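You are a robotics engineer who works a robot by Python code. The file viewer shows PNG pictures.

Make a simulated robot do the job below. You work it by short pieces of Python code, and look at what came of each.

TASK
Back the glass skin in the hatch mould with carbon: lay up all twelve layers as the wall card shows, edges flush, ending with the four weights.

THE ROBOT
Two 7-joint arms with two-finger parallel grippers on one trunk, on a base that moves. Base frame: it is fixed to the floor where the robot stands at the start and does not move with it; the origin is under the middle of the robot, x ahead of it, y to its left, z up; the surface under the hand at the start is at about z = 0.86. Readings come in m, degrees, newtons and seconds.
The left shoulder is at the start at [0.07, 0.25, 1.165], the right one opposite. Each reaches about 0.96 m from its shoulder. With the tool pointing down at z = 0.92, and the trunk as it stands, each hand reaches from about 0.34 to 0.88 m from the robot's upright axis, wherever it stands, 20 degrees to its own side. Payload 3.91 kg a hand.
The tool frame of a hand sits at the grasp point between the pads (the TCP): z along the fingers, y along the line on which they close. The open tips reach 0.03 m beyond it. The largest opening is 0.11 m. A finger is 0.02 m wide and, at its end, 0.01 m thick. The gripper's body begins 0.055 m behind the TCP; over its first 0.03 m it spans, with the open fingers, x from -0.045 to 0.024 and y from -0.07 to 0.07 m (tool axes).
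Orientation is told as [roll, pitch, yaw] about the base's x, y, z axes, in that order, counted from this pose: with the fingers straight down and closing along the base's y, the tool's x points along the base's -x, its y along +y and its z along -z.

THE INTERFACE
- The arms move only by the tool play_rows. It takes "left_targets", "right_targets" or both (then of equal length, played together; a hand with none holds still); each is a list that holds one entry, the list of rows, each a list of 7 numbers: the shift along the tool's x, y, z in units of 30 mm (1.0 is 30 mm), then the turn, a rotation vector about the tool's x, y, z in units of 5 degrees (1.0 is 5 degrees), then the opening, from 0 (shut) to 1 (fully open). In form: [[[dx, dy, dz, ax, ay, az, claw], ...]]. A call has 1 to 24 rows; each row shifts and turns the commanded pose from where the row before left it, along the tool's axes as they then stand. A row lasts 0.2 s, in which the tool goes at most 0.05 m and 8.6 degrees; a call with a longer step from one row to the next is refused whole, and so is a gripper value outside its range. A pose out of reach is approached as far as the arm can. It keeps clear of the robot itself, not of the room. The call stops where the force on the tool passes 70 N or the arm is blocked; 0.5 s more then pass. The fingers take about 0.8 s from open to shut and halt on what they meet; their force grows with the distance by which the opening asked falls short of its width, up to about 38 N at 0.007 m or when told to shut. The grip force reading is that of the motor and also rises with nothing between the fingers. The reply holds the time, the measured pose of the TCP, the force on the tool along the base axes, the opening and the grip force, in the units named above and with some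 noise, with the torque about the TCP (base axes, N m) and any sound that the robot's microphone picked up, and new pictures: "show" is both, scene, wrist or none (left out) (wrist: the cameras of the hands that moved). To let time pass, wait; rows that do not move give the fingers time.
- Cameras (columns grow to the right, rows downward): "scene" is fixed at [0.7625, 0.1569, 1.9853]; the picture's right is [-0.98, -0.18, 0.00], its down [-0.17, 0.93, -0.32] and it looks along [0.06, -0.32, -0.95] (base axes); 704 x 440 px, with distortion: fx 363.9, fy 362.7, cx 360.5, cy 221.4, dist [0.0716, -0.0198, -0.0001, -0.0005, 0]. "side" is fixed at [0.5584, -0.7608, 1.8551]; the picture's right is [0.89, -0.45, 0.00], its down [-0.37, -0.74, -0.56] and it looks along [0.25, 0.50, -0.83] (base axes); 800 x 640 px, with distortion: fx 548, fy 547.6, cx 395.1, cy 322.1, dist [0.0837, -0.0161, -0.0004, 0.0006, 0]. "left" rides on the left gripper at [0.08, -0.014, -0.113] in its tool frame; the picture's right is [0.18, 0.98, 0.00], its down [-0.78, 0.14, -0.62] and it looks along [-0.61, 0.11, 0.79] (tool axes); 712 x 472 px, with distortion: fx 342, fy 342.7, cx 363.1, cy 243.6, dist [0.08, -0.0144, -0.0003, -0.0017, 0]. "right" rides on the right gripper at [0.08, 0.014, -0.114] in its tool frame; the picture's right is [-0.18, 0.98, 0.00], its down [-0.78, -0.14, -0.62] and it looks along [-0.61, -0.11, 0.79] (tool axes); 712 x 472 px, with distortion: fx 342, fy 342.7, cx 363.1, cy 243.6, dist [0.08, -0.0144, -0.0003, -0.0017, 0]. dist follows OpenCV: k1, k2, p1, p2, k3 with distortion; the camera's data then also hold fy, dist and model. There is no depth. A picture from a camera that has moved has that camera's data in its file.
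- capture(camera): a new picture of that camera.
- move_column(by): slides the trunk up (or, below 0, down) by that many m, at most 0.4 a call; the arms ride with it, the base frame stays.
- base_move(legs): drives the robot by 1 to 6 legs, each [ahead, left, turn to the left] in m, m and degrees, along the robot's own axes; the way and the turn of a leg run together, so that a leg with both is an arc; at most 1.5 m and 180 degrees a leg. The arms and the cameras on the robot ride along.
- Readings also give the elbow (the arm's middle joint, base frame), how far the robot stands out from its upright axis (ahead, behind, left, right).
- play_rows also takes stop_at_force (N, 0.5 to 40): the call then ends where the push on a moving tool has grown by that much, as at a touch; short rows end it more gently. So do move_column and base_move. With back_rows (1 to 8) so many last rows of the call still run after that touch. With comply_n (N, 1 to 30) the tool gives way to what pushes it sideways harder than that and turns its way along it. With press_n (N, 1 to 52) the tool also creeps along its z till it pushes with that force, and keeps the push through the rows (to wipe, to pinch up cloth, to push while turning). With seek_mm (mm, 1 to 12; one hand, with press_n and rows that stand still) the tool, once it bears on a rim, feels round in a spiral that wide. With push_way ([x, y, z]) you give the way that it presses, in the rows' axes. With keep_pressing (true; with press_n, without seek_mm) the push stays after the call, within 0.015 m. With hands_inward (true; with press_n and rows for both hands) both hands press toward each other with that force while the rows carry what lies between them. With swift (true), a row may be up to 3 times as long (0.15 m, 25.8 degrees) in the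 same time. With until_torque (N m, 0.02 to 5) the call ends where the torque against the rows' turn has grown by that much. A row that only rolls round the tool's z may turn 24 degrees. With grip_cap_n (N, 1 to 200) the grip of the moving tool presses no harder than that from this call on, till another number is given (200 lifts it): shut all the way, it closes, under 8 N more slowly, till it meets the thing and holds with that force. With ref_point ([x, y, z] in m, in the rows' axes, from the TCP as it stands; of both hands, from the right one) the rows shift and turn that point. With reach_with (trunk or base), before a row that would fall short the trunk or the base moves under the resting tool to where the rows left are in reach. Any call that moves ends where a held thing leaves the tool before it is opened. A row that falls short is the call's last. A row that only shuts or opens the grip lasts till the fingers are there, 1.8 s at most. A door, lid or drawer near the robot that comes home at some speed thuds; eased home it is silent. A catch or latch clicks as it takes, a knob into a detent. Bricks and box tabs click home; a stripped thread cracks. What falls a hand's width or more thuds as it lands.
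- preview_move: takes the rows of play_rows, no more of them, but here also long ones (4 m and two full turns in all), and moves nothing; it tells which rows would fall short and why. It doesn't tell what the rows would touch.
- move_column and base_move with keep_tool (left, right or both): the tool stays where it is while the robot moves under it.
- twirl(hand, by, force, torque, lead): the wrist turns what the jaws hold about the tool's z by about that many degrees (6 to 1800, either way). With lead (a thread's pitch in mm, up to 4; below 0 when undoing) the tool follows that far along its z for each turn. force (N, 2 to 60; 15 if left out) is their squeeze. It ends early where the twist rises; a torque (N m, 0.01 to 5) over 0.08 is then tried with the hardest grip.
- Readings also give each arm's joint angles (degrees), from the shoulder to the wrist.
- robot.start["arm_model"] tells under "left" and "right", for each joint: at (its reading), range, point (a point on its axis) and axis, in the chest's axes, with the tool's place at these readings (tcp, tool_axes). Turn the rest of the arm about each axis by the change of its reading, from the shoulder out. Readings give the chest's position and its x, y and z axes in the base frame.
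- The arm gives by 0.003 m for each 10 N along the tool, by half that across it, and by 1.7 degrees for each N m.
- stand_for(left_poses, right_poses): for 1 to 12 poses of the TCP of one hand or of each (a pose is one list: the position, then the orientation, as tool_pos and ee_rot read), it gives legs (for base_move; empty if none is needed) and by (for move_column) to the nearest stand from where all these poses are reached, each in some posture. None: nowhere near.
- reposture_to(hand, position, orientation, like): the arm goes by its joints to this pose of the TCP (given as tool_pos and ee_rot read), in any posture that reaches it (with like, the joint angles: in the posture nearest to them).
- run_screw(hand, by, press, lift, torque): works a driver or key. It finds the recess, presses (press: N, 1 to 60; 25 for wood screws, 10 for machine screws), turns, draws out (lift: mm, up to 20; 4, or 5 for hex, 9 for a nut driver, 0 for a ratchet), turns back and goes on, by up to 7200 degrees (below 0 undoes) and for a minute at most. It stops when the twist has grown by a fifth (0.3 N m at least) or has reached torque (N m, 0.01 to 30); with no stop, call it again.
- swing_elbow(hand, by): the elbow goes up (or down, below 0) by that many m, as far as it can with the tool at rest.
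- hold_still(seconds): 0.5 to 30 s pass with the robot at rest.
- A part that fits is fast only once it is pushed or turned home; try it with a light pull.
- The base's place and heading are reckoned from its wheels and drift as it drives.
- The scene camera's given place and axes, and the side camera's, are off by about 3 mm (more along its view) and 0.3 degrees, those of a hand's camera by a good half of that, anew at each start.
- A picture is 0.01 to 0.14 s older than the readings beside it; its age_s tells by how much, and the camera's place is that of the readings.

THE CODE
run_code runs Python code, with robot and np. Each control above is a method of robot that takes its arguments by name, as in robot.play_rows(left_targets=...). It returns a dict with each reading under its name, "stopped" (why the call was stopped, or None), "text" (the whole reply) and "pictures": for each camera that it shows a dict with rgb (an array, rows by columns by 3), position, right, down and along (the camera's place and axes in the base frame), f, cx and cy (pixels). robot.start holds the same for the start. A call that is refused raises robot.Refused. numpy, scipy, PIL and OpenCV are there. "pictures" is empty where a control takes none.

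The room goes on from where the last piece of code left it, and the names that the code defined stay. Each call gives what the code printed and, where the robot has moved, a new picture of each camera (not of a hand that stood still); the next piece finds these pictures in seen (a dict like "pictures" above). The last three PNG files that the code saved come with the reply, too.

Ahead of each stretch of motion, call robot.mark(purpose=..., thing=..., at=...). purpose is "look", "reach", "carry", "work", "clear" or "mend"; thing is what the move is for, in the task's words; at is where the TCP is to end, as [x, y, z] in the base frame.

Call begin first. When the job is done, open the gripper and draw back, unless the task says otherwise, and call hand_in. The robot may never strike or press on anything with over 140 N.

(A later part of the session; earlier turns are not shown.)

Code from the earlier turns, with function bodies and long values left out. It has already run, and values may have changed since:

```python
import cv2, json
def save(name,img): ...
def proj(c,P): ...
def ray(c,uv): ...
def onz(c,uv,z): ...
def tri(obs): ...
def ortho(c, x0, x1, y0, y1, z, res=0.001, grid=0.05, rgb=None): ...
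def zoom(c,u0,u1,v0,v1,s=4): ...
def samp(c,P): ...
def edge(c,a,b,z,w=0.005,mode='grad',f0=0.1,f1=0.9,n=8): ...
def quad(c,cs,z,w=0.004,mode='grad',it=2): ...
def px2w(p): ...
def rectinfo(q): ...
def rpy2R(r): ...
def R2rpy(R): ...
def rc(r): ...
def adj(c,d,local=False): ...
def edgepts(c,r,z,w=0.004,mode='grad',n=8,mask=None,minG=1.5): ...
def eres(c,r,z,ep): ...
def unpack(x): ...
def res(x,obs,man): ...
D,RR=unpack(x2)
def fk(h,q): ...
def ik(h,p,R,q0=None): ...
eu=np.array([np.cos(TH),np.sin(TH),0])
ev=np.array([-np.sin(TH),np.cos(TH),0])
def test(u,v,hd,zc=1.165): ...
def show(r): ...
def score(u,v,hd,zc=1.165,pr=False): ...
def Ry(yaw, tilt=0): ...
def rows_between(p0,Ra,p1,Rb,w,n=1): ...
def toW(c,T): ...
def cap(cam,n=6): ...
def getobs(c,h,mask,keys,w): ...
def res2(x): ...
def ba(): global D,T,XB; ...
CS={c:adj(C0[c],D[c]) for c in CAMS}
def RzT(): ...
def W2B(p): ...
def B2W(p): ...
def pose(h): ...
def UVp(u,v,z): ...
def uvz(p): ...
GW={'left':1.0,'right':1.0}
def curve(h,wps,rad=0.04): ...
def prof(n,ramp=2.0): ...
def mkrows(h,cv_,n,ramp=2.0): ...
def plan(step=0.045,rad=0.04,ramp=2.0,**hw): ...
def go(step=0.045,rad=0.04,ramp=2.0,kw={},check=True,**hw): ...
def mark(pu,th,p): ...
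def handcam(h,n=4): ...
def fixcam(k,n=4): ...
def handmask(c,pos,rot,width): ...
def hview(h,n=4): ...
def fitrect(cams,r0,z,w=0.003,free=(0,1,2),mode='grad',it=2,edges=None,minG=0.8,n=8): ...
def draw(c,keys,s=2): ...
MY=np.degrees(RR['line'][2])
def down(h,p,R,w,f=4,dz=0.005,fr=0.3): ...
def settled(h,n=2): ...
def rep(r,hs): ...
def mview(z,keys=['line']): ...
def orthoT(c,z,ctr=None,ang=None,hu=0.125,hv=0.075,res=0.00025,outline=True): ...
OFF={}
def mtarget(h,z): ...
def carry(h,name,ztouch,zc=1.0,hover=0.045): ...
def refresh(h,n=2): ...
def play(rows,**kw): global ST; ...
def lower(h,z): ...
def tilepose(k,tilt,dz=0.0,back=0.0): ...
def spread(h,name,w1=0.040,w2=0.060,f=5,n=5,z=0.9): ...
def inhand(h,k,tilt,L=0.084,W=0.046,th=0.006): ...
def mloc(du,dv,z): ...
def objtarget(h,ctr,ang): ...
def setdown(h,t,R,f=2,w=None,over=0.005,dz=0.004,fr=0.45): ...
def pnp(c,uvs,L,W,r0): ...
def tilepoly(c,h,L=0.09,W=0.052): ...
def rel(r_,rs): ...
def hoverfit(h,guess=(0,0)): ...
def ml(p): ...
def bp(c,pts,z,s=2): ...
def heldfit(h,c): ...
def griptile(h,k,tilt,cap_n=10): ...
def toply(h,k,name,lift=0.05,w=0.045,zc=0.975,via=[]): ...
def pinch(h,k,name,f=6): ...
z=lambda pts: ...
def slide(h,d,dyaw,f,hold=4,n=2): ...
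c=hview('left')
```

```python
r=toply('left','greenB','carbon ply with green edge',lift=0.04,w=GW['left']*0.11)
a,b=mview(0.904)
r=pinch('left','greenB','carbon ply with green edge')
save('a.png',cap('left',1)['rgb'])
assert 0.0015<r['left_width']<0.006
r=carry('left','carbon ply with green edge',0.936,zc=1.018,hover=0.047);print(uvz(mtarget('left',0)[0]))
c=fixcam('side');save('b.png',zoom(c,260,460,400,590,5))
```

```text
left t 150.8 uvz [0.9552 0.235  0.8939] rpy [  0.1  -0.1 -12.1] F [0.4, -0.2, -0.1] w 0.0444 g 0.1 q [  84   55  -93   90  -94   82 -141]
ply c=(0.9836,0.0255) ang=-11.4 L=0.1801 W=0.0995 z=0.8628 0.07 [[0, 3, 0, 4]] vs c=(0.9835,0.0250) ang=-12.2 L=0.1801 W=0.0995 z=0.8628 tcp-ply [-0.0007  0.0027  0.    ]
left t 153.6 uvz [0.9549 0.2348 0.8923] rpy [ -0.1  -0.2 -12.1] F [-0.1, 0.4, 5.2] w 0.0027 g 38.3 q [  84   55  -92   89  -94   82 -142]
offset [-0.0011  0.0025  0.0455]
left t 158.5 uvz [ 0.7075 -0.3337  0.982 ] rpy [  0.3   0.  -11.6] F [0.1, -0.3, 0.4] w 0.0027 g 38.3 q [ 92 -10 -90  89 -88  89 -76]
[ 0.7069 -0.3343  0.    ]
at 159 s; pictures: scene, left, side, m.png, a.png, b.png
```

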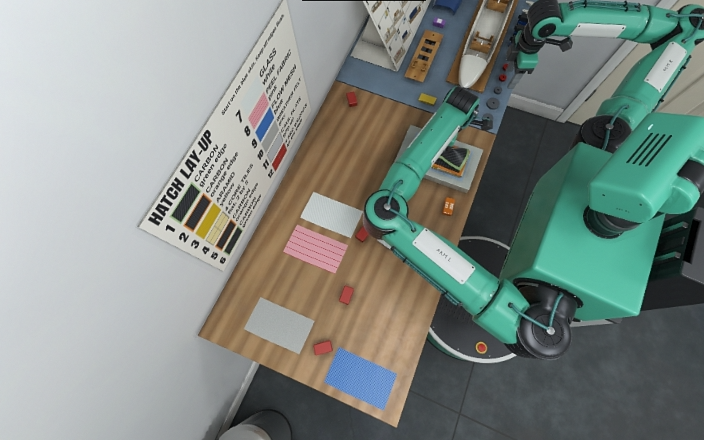

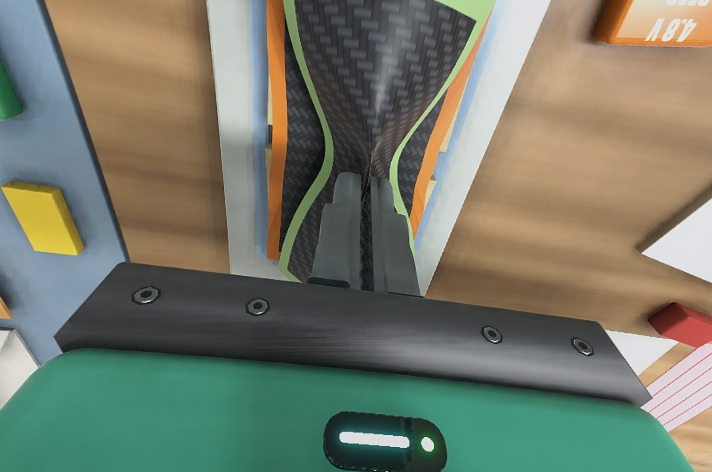

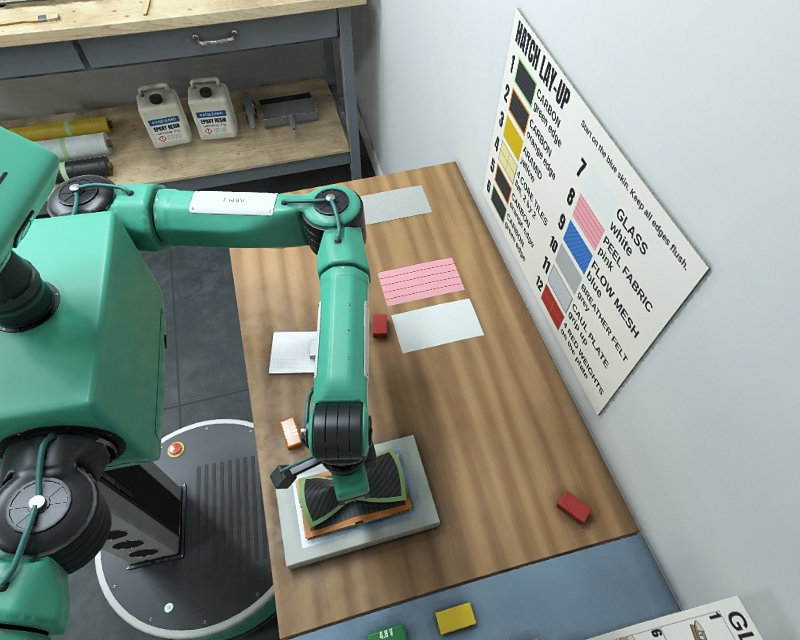

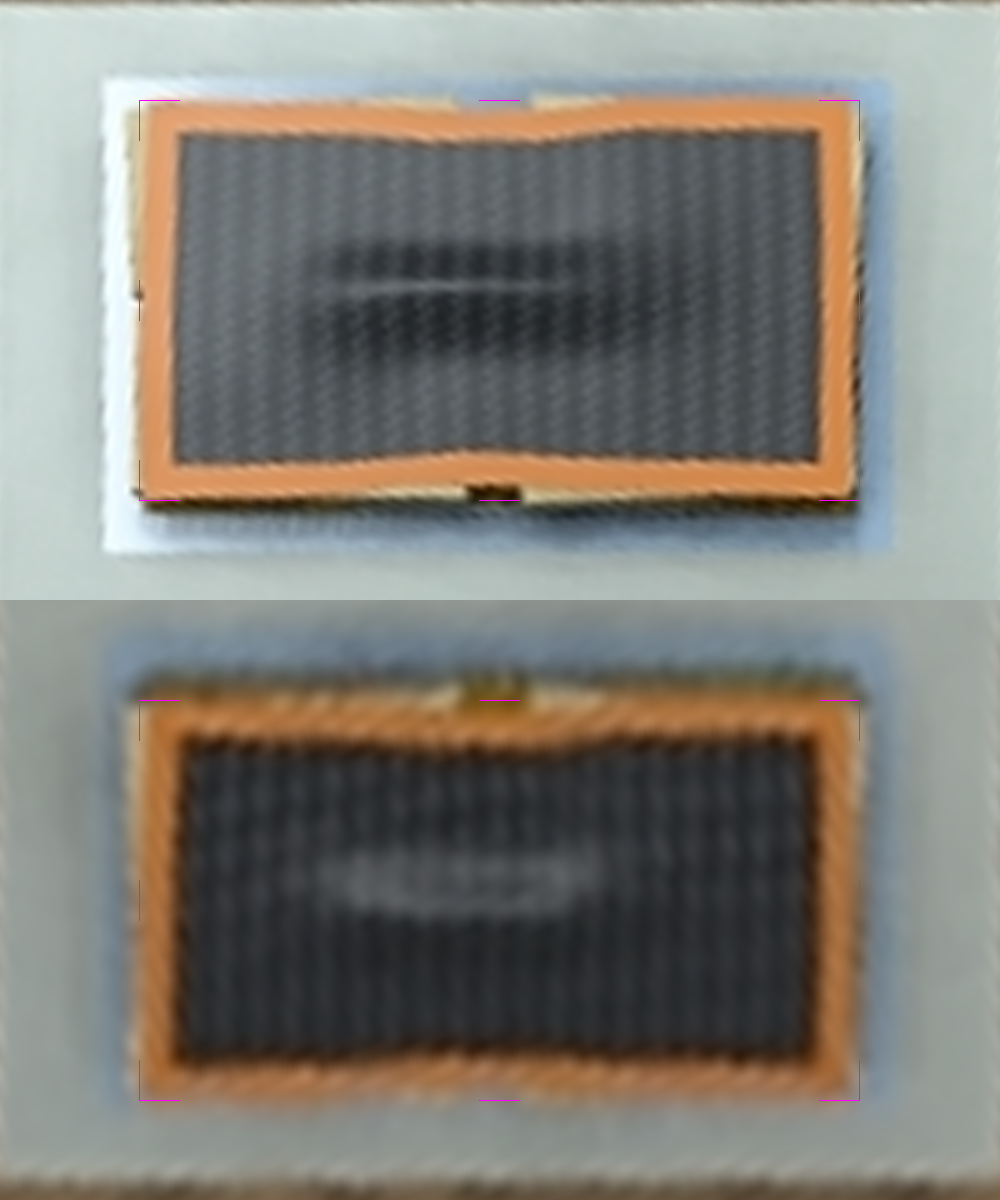

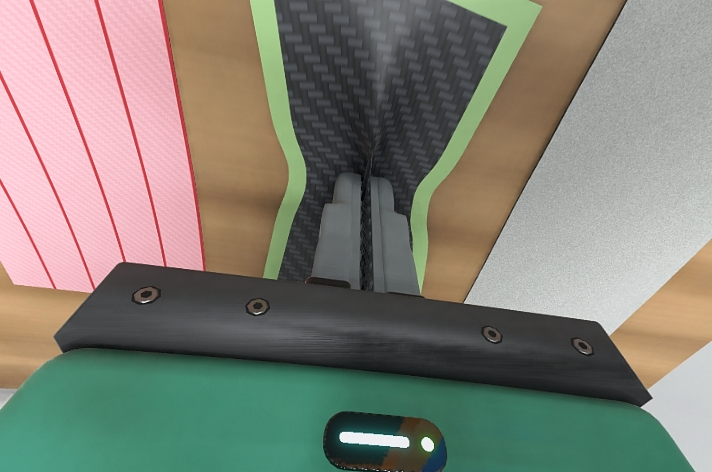

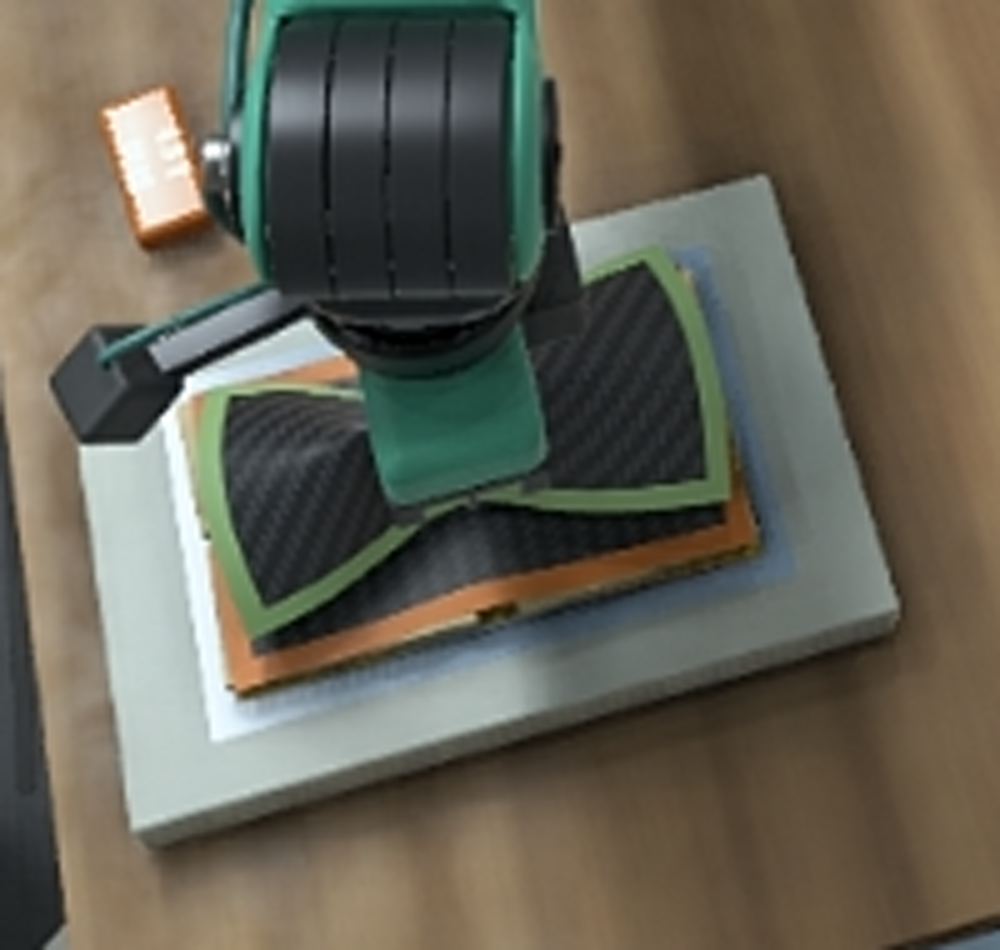

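```python
def hang(pts,tcp,yaw):
    P=onz(CS['side'],z(pts),tcp[2]-0.055);L=ml(P);t=ml(UVp(*tcp))
    ctr=L.mean(0)-t;ax=(L[1]+L[2]-L[0]-L[3]);ang=np.degrees(np.arctan2(ax[1],ax[0]))-(yaw-MY)
    return np.round(ctr,4),round(ang,2)
print('ply1',hang([(249,668),(717,533),(655,278),(197,402)],(0.7067,-0.3379,0.9705),-11.9))
print('ply5',hang([(256,652),(724,516),(652,258),(203,405)],(0.706,-0.3372,0.9792),-12.2))
print('ply6',hang([(253,642),(728,502),(655,245),(208,390)],(0.7075,-0.3337,0.982),-11.6))
```

```text
ply1 (array([-0.0025, -0.0006]), np.float64(0.31))
ply5 (array([ 0.0005, -0.0003]), np.float64(2.28))
ply6 (array([ 0.0007, -0.0007]), np.float64(1.74))
at 159 s; pictures: none, as the robot has not moved
```

```python
OFF['left']=(-0.0029,0.0009,-1.5)
def lower(h,z):
    t,Rt=mtarget(h,z);p,_=pose(h)
    r=go(step=0.011,rad=0.006,ramp=1.5,**{h:[(np.r_[t[:2],p[2]-0.008],Rt,0),(t,Rt,0)]});print('err',uvz(pose(h)[0]-t));return r
r=lower('left',0.938)
a,b=mview(0.9055)
```

```text
left t 160.1 uvz [ 0.7069 -0.3382  0.9367] rpy [  0.1   0.1 -13.3] F [0.6, 0.6, 1.5] w 0.0027 g 37.4 q [ 88 -11 -94  89 -92  86 -78]
err [ 0.0018 -0.0023 -0.0013]
at 160 s; pictures: scene, left, side, m.png
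```

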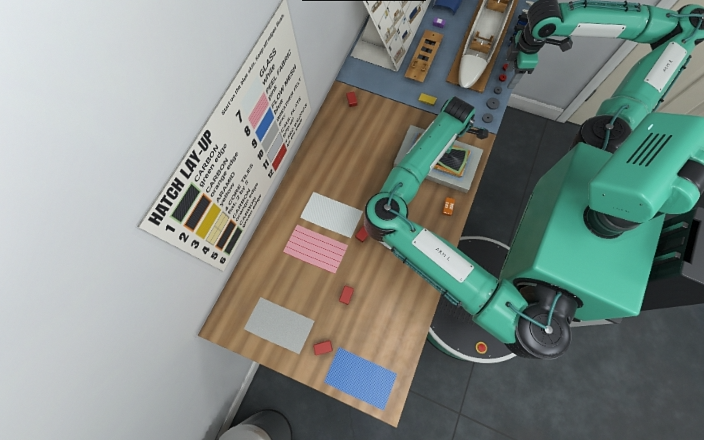

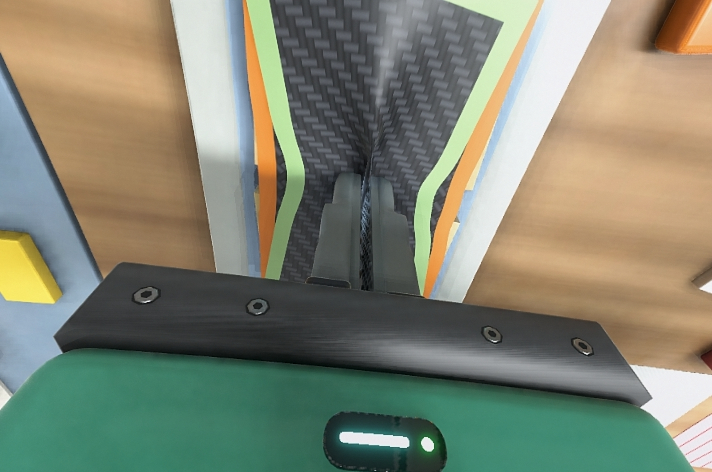

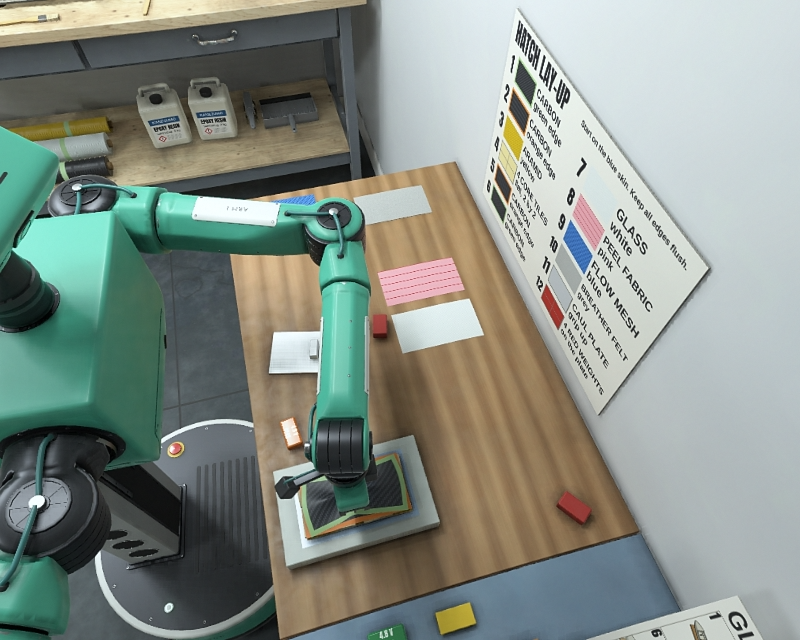

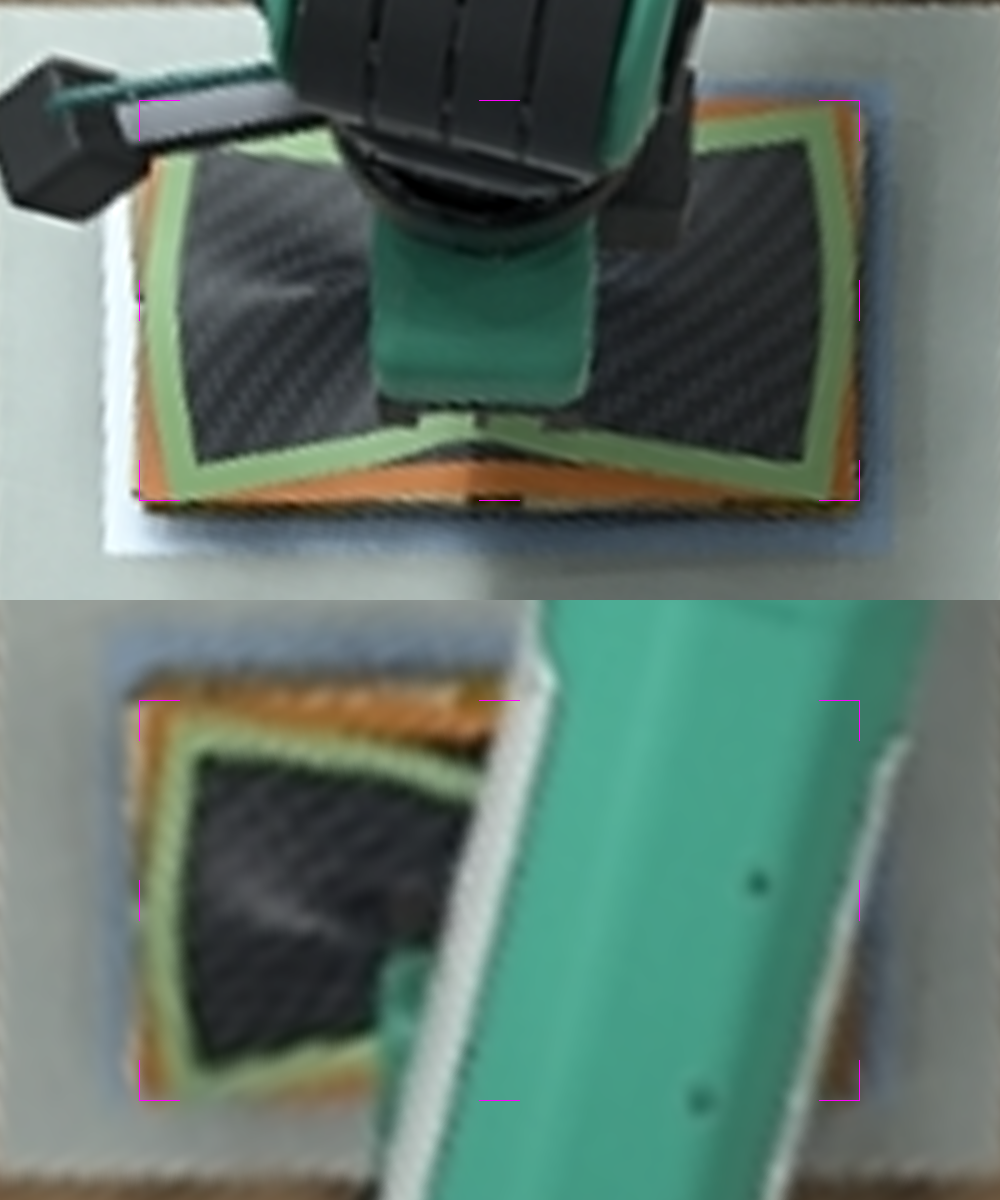

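```python
def spread(h,name,w1=0.038,w2=0.052,f=5,n=4,shift=np.zeros(3)):
    p,R=pose(h);d=R.T@shift/0.03;mark('work',name,p+shift)
    rows=[[float(d[0]),float(d[1]),0,0,0,0,0]]+[[0,0,0,0,0,0,0]]*(n-1)+[[0,0,0,0,0,0,w1/0.11]]
    if w2: rows+=[[0,0,0,0,0,0,w1/0.11]]*2+[[0,0,0,0,0,0,w2/0.11]]
    return play({h:rows},press_n=f)
r=spread('left','carbon ply with green edge')
a,b=mview(0.9055)
c=hview('left');save('a.png',cv2.rotate(orthoT(c,0.9055),cv2.ROTATE_90_CLOCKWISE))
```

```text
left t 162.5 uvz [ 0.7068 -0.338   0.9361] rpy [  0.1   0.  -13.3] F [-0.5, 0.6, 3.2] w 0.0518 g 0.0 q [ 88 -11 -94  89 -92  86 -78]
at 162 s; pictures: scene, left, side, m.png, a.png
```

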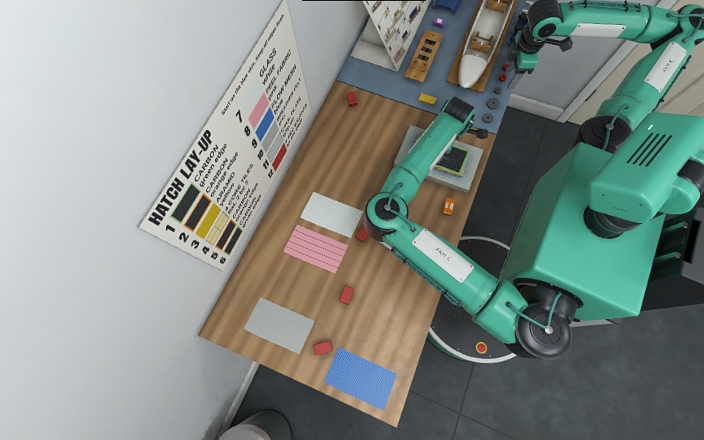

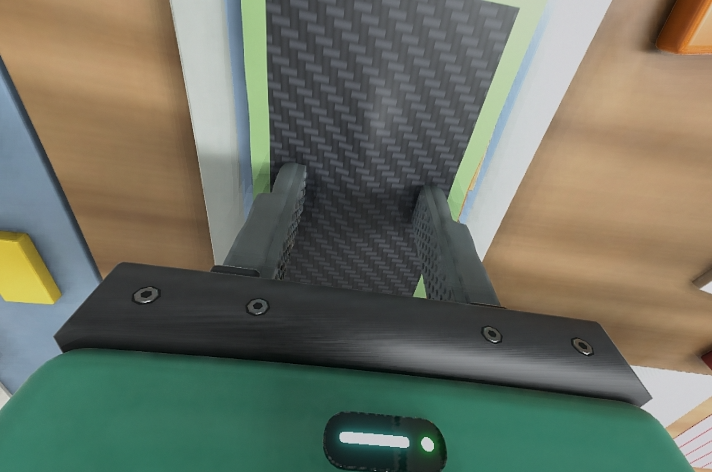

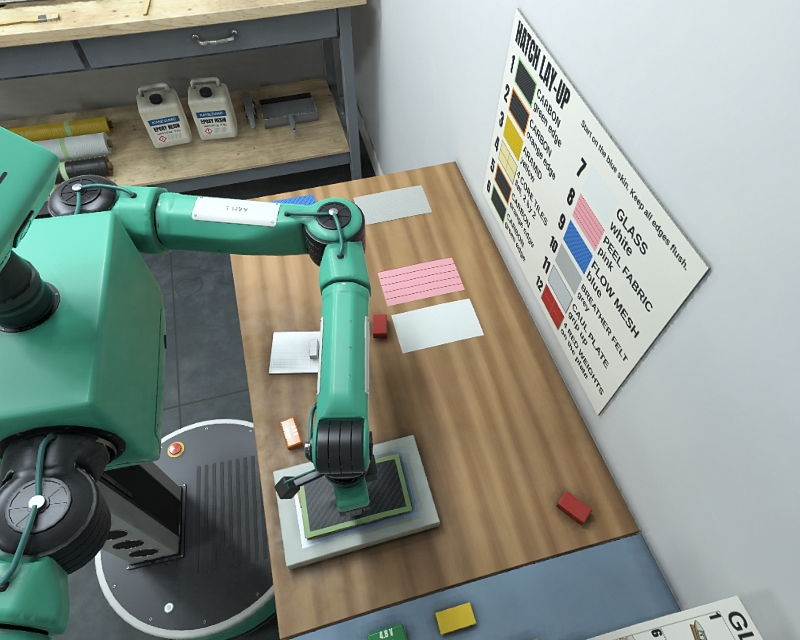

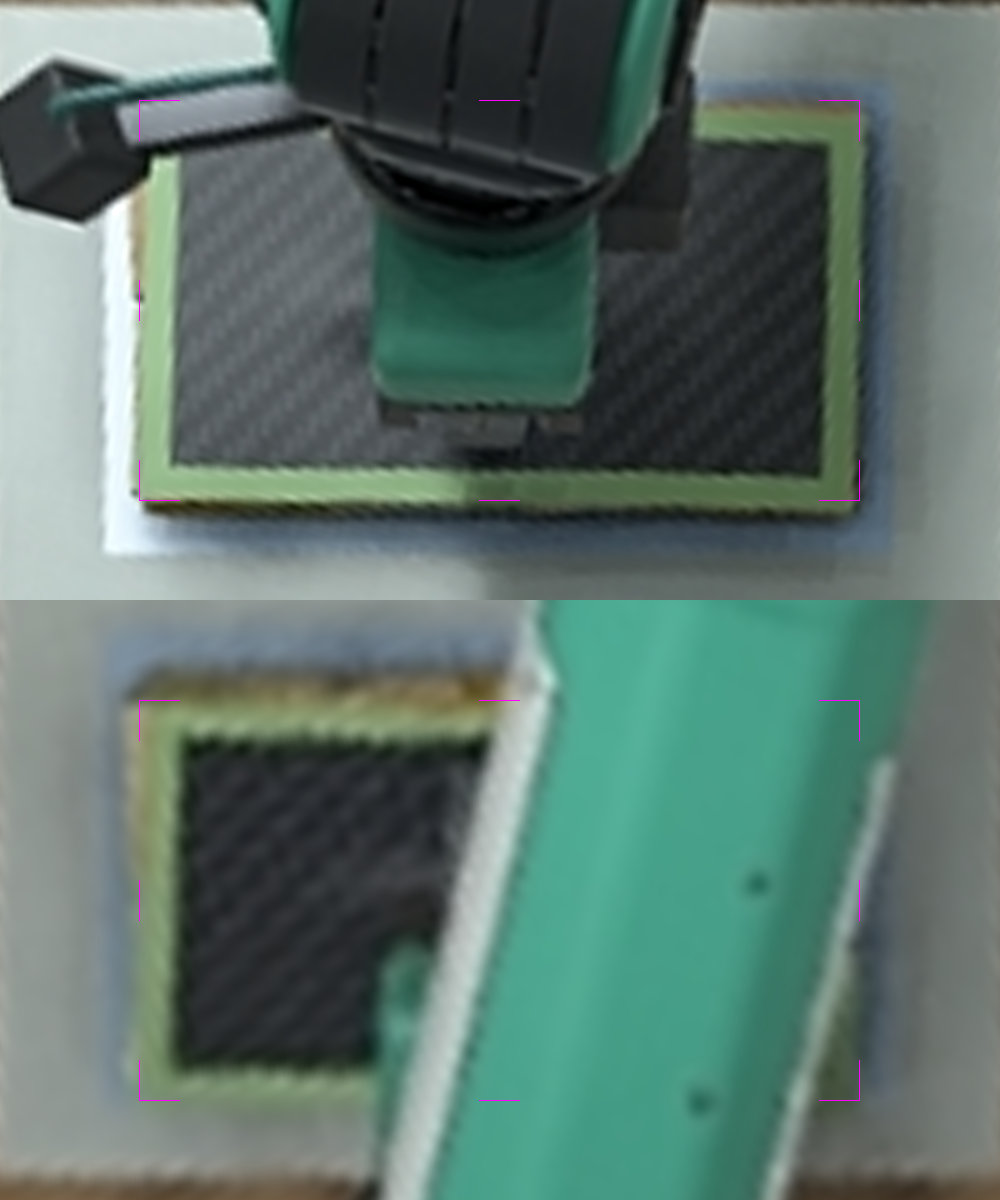

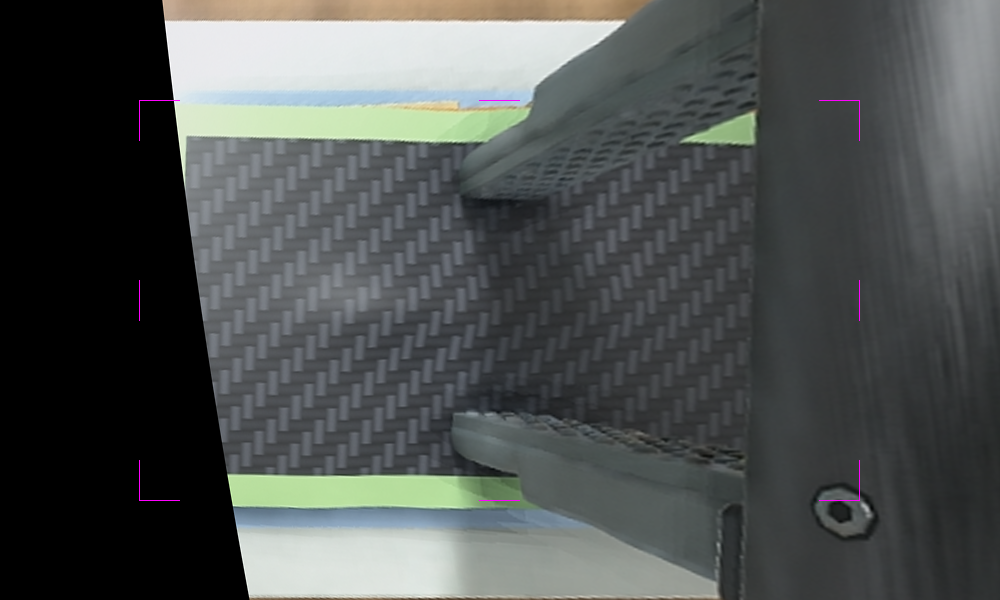

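```python
def fetch(k,name,ztouch):
    r=toply('left',k,name,lift=0.04,w=0.045)
    a,b=mview(ztouch-0.032)
    r=pinch('left',k,name)
    save('a.png',cap('left',1)['rgb'])
    assert 0.0015<r['left_width']<0.007
    if RR[k][:2]@eu[:2]>0.85: OFF['left']=(OFF['left'][0]-0.003,)+OFF['left'][1:]
    r=carry('left',name,ztouch,zc=ztouch+0.082,hover=0.048);print(uvz(mtarget('left',0)[0]))
    c=fixcam('side');save('b.png',zoom(c,260,460,400,590,5))
fetch('white','white glass ply',0.9375)
```

```text
left t 165.4 uvz [ 0.9581 -0.0187  0.8937] rpy [ -0.2   0.1 -12.1] F [0.4, -0.1, -0.3] w 0.0455 g 0.1 q [  84   28  -94   85  -94   83 -119]
ply c=(0.9322,-0.2202) ang=-11.6 L=0.1801 W=0.0995 z=0.8628 0.05 [[0, 3, 0, 4]] vs c=(0.9324,-0.2192) ang=-12.1 L=0.1801 W=0.0995 z=0.8628 tcp-ply [ 0.0004 -0.0016  0.    ]
left t 168.0 uvz [ 0.96   -0.0186  0.8917] rpy [ -0.    0.1 -12.1] F [0.6, 1.1, 5.6] w 0.002 g 33.3 q [  84   28  -94   84  -94   83 -119]
offset [ 0.0024 -0.0014 -0.0005]
left t 171.4 uvz [ 0.7068 -0.3369  0.9852] rpy [ -0.3   0.1 -12. ] F [0.5, -0.2, -0.2] w 0.002 g 33.4 q [ 93 -10 -90  90 -88  89 -76]
[ 0.7073 -0.3382  0.    ]
at 172 s; pictures: scene, left, side, m.png, a.png, b.png
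```

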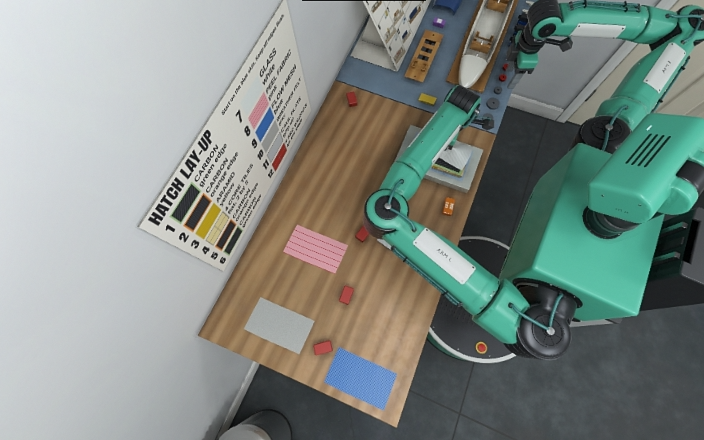

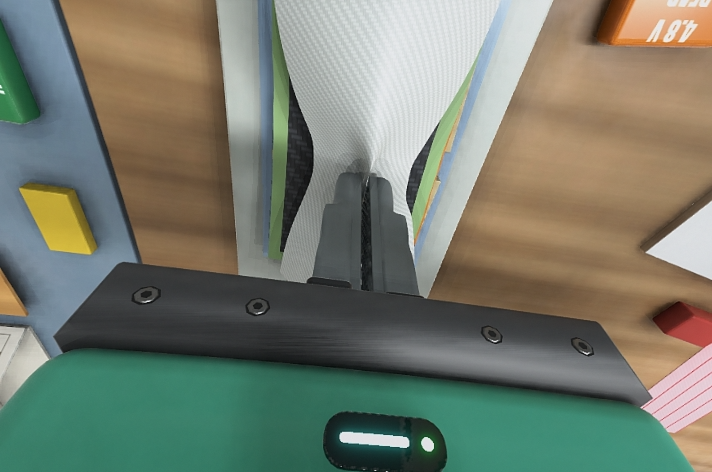

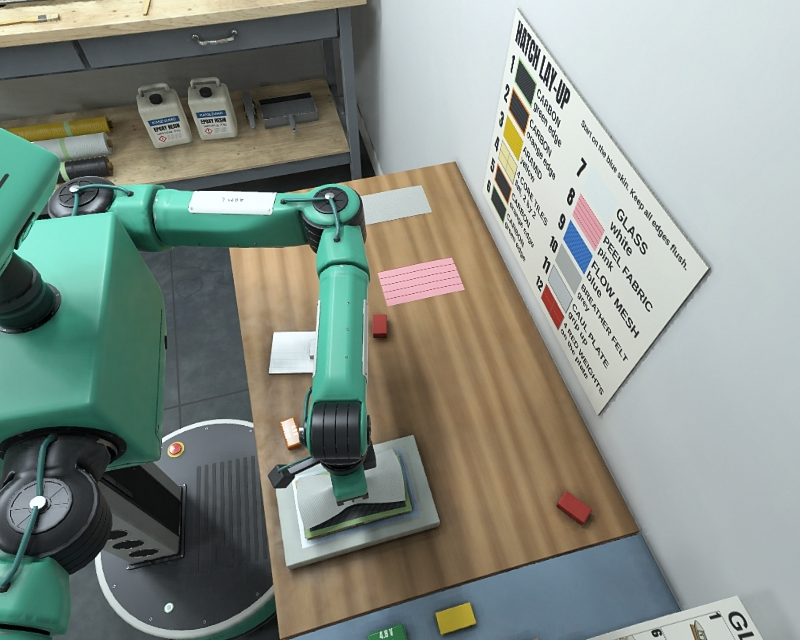

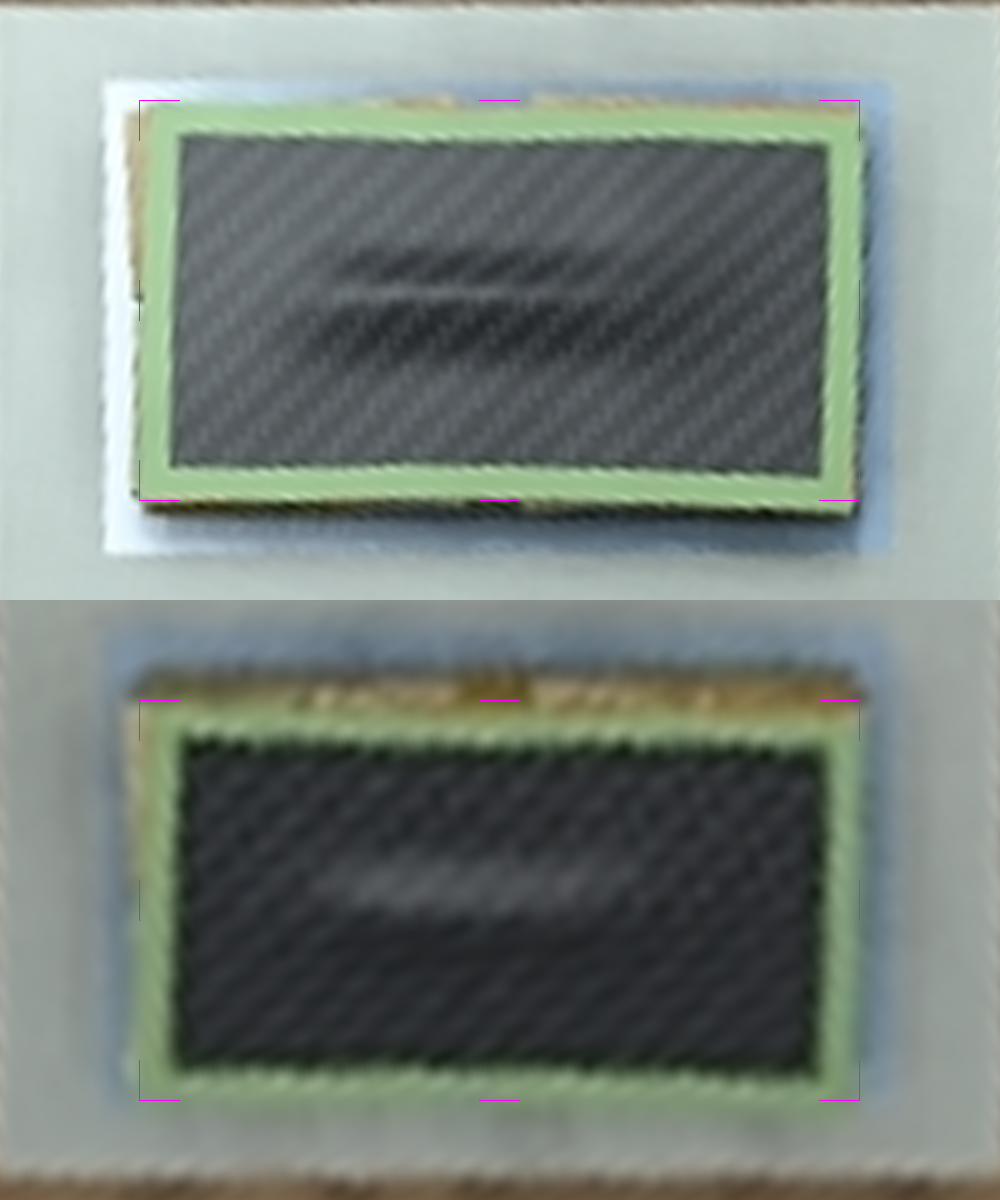

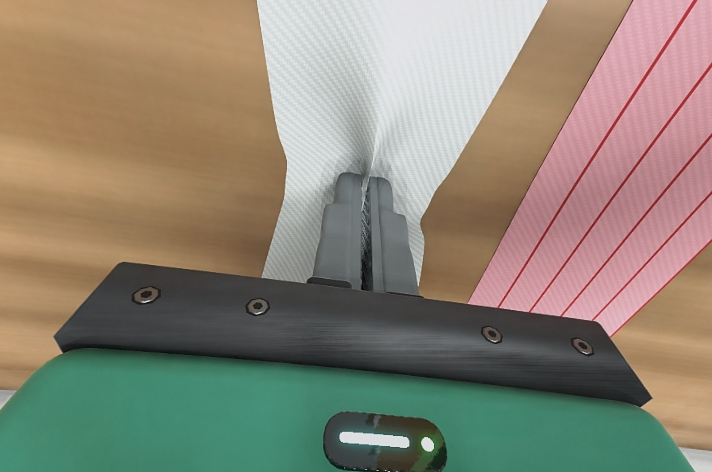

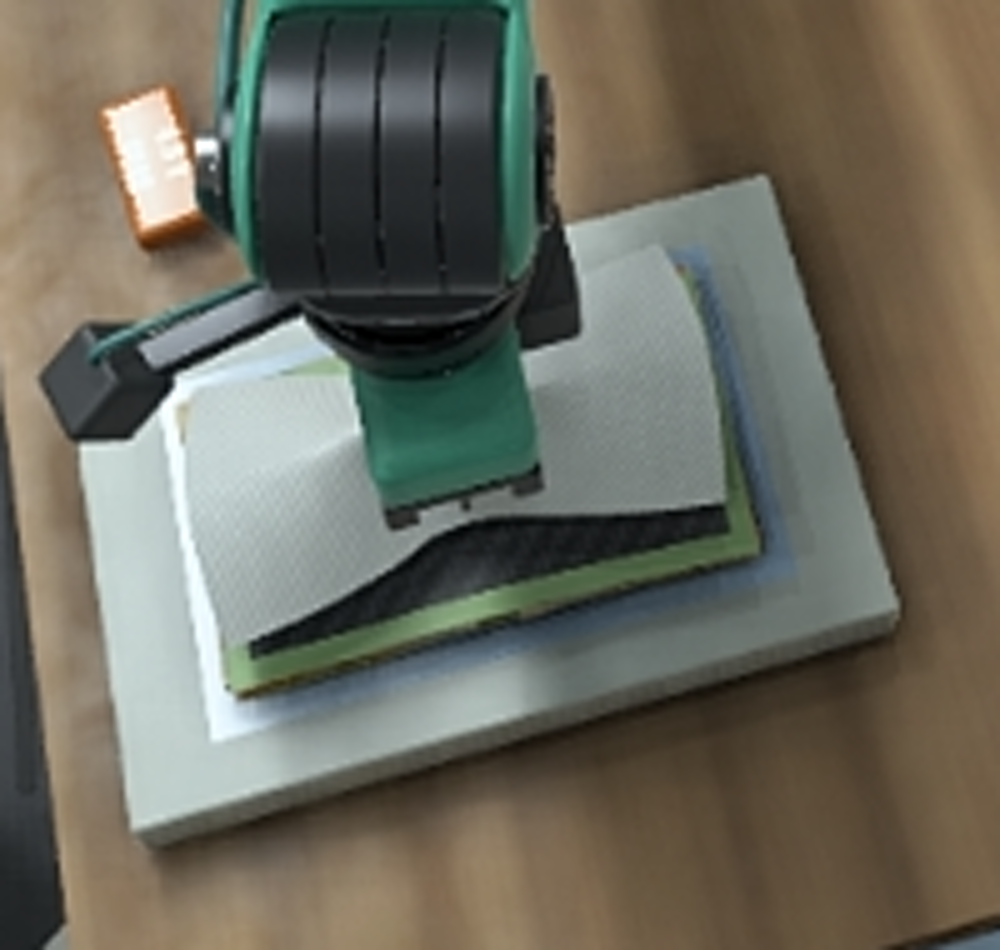

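```python
print('white',hang([(229,650),(724,502),(660,243),(193,378)],(0.7068,-0.3369,0.9852),-12.0),OFF['left'])
OFF['left']=(0.0005,-0.0008,-0.2)
def lower(h,z):
    t,Rt=mtarget(h,z);p,_=pose(h);t=t-0.0013*eu+0.0008*ev
    r=go(step=0.011,rad=0.006,ramp=1.5,**{h:[(np.r_[t[:2],p[2]-0.008],Rt,0),(t,Rt,0)]});print('err',uvz(pose(h)[0]-mtarget(h,z)[0]));return r
r=lower('left',0.941)
a,b=mview(0.907)
```

```text
white (array([-0.0014,  0.0029]), np.float64(1.3)) (np.float64(-0.000642190721730045), np.float64(-0.0014179289640752605), np.float64(-0.0005335439661884323))
left t 173.0 uvz [ 0.706  -0.338   0.9394] rpy [  0.   -0.1 -12.1] F [-0.4, -0.1, 0.4] w 0.002 g 32.5 q [ 90 -11 -94  89 -91  86 -76]
err [-0.0025 -0.0005 -0.0016]
at 173 s; pictures: scene, left, side, m.png
```

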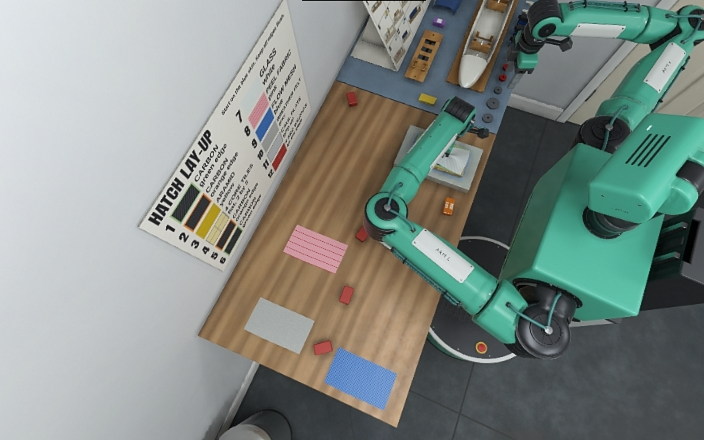

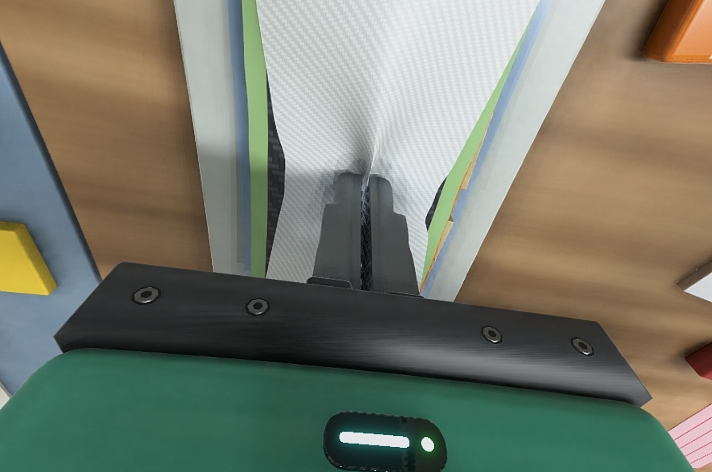

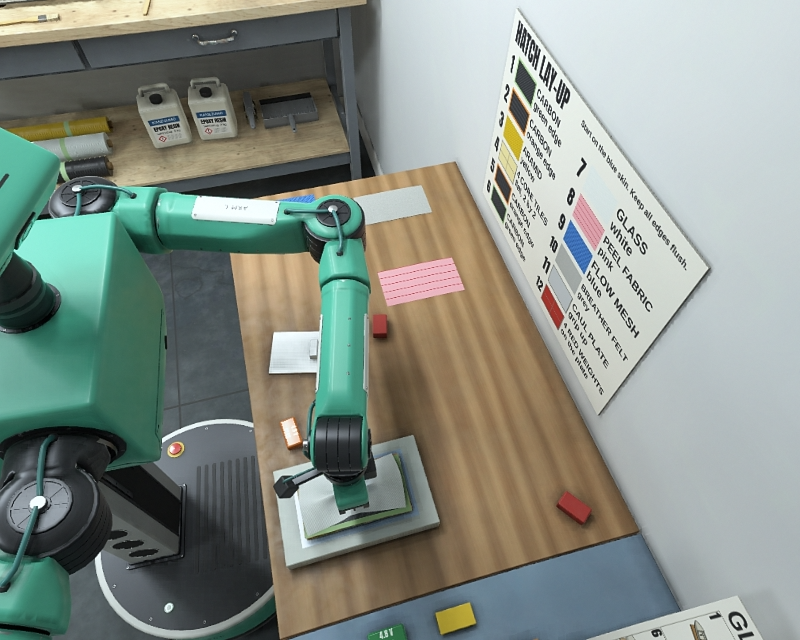

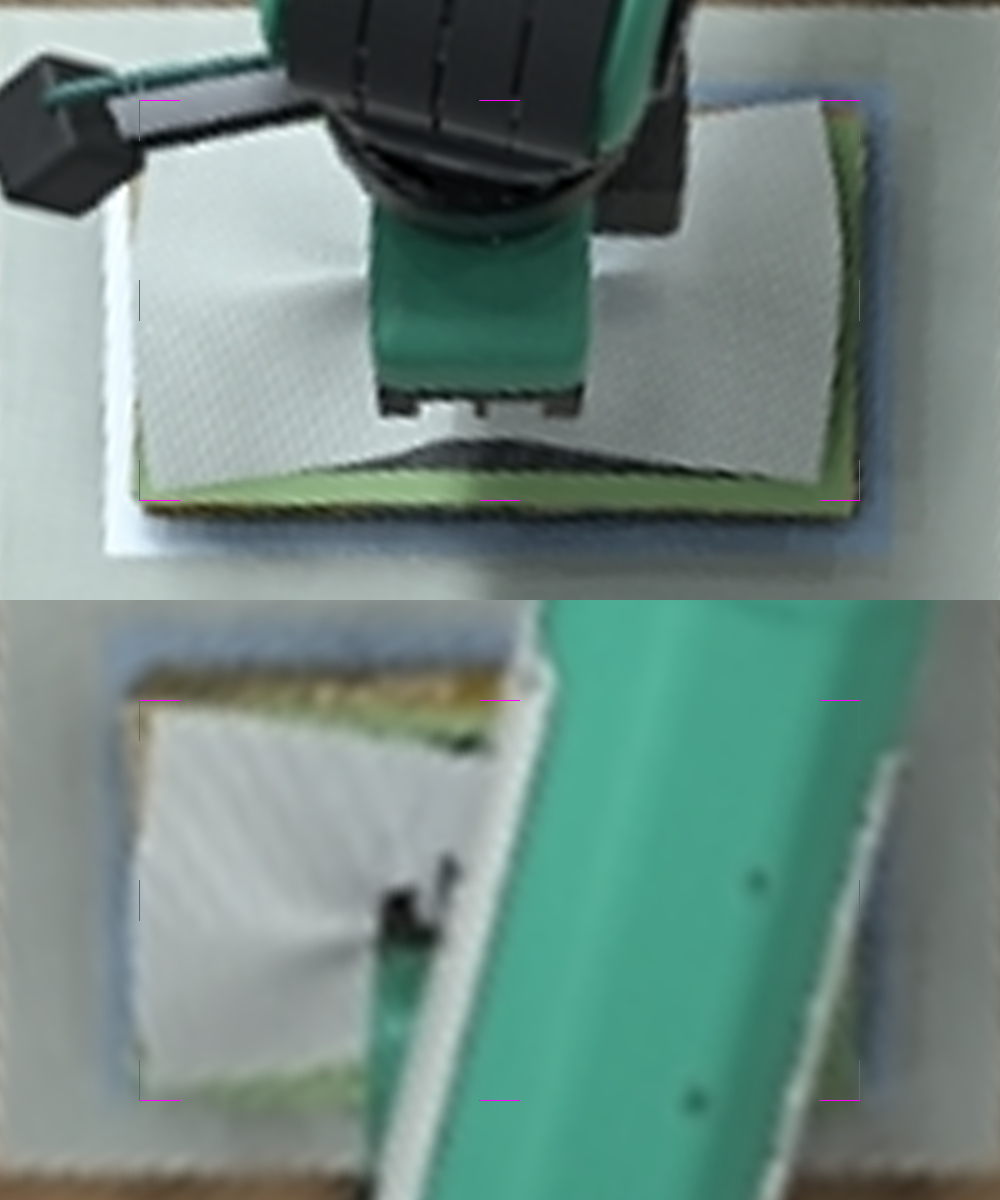

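```python
def nudge(h,d,dyaw=0):
    p,R=pose(h);dt=R.T@d/0.03
    return play({h:[[float(dt[0]),float(dt[1]),float(dt[2]),0,0,float(-dyaw/5),GW[h]]]})
r=nudge('left',0.003*eu-0.0005*ev)
r=spread('left','white glass ply',n=5)
a,b=mview(0.907)
c=hview('left');save('a.png',cv2.rotate(orthoT(c,0.907),cv2.ROTATE_90_CLOCKWISE))
```

```text
left t 173.6 uvz [ 0.71   -0.3371  0.9413] rpy [ -0.   -0.1 -12.1] F [-0.2, 1.2, -0.3] w 0.002 g 33.0 q [ 90 -11 -94  89 -91  86 -77]
left t 176.4 uvz [ 0.7088 -0.3365  0.9356] rpy [ -0.1  -0.  -12.1] F [0.1, 0.0, 5.0] w 0.0518 g 0.0 q [ 89 -11 -94  89 -91  86 -77]
at 176 s; pictures: scene, left, side, m.png, a.png
```

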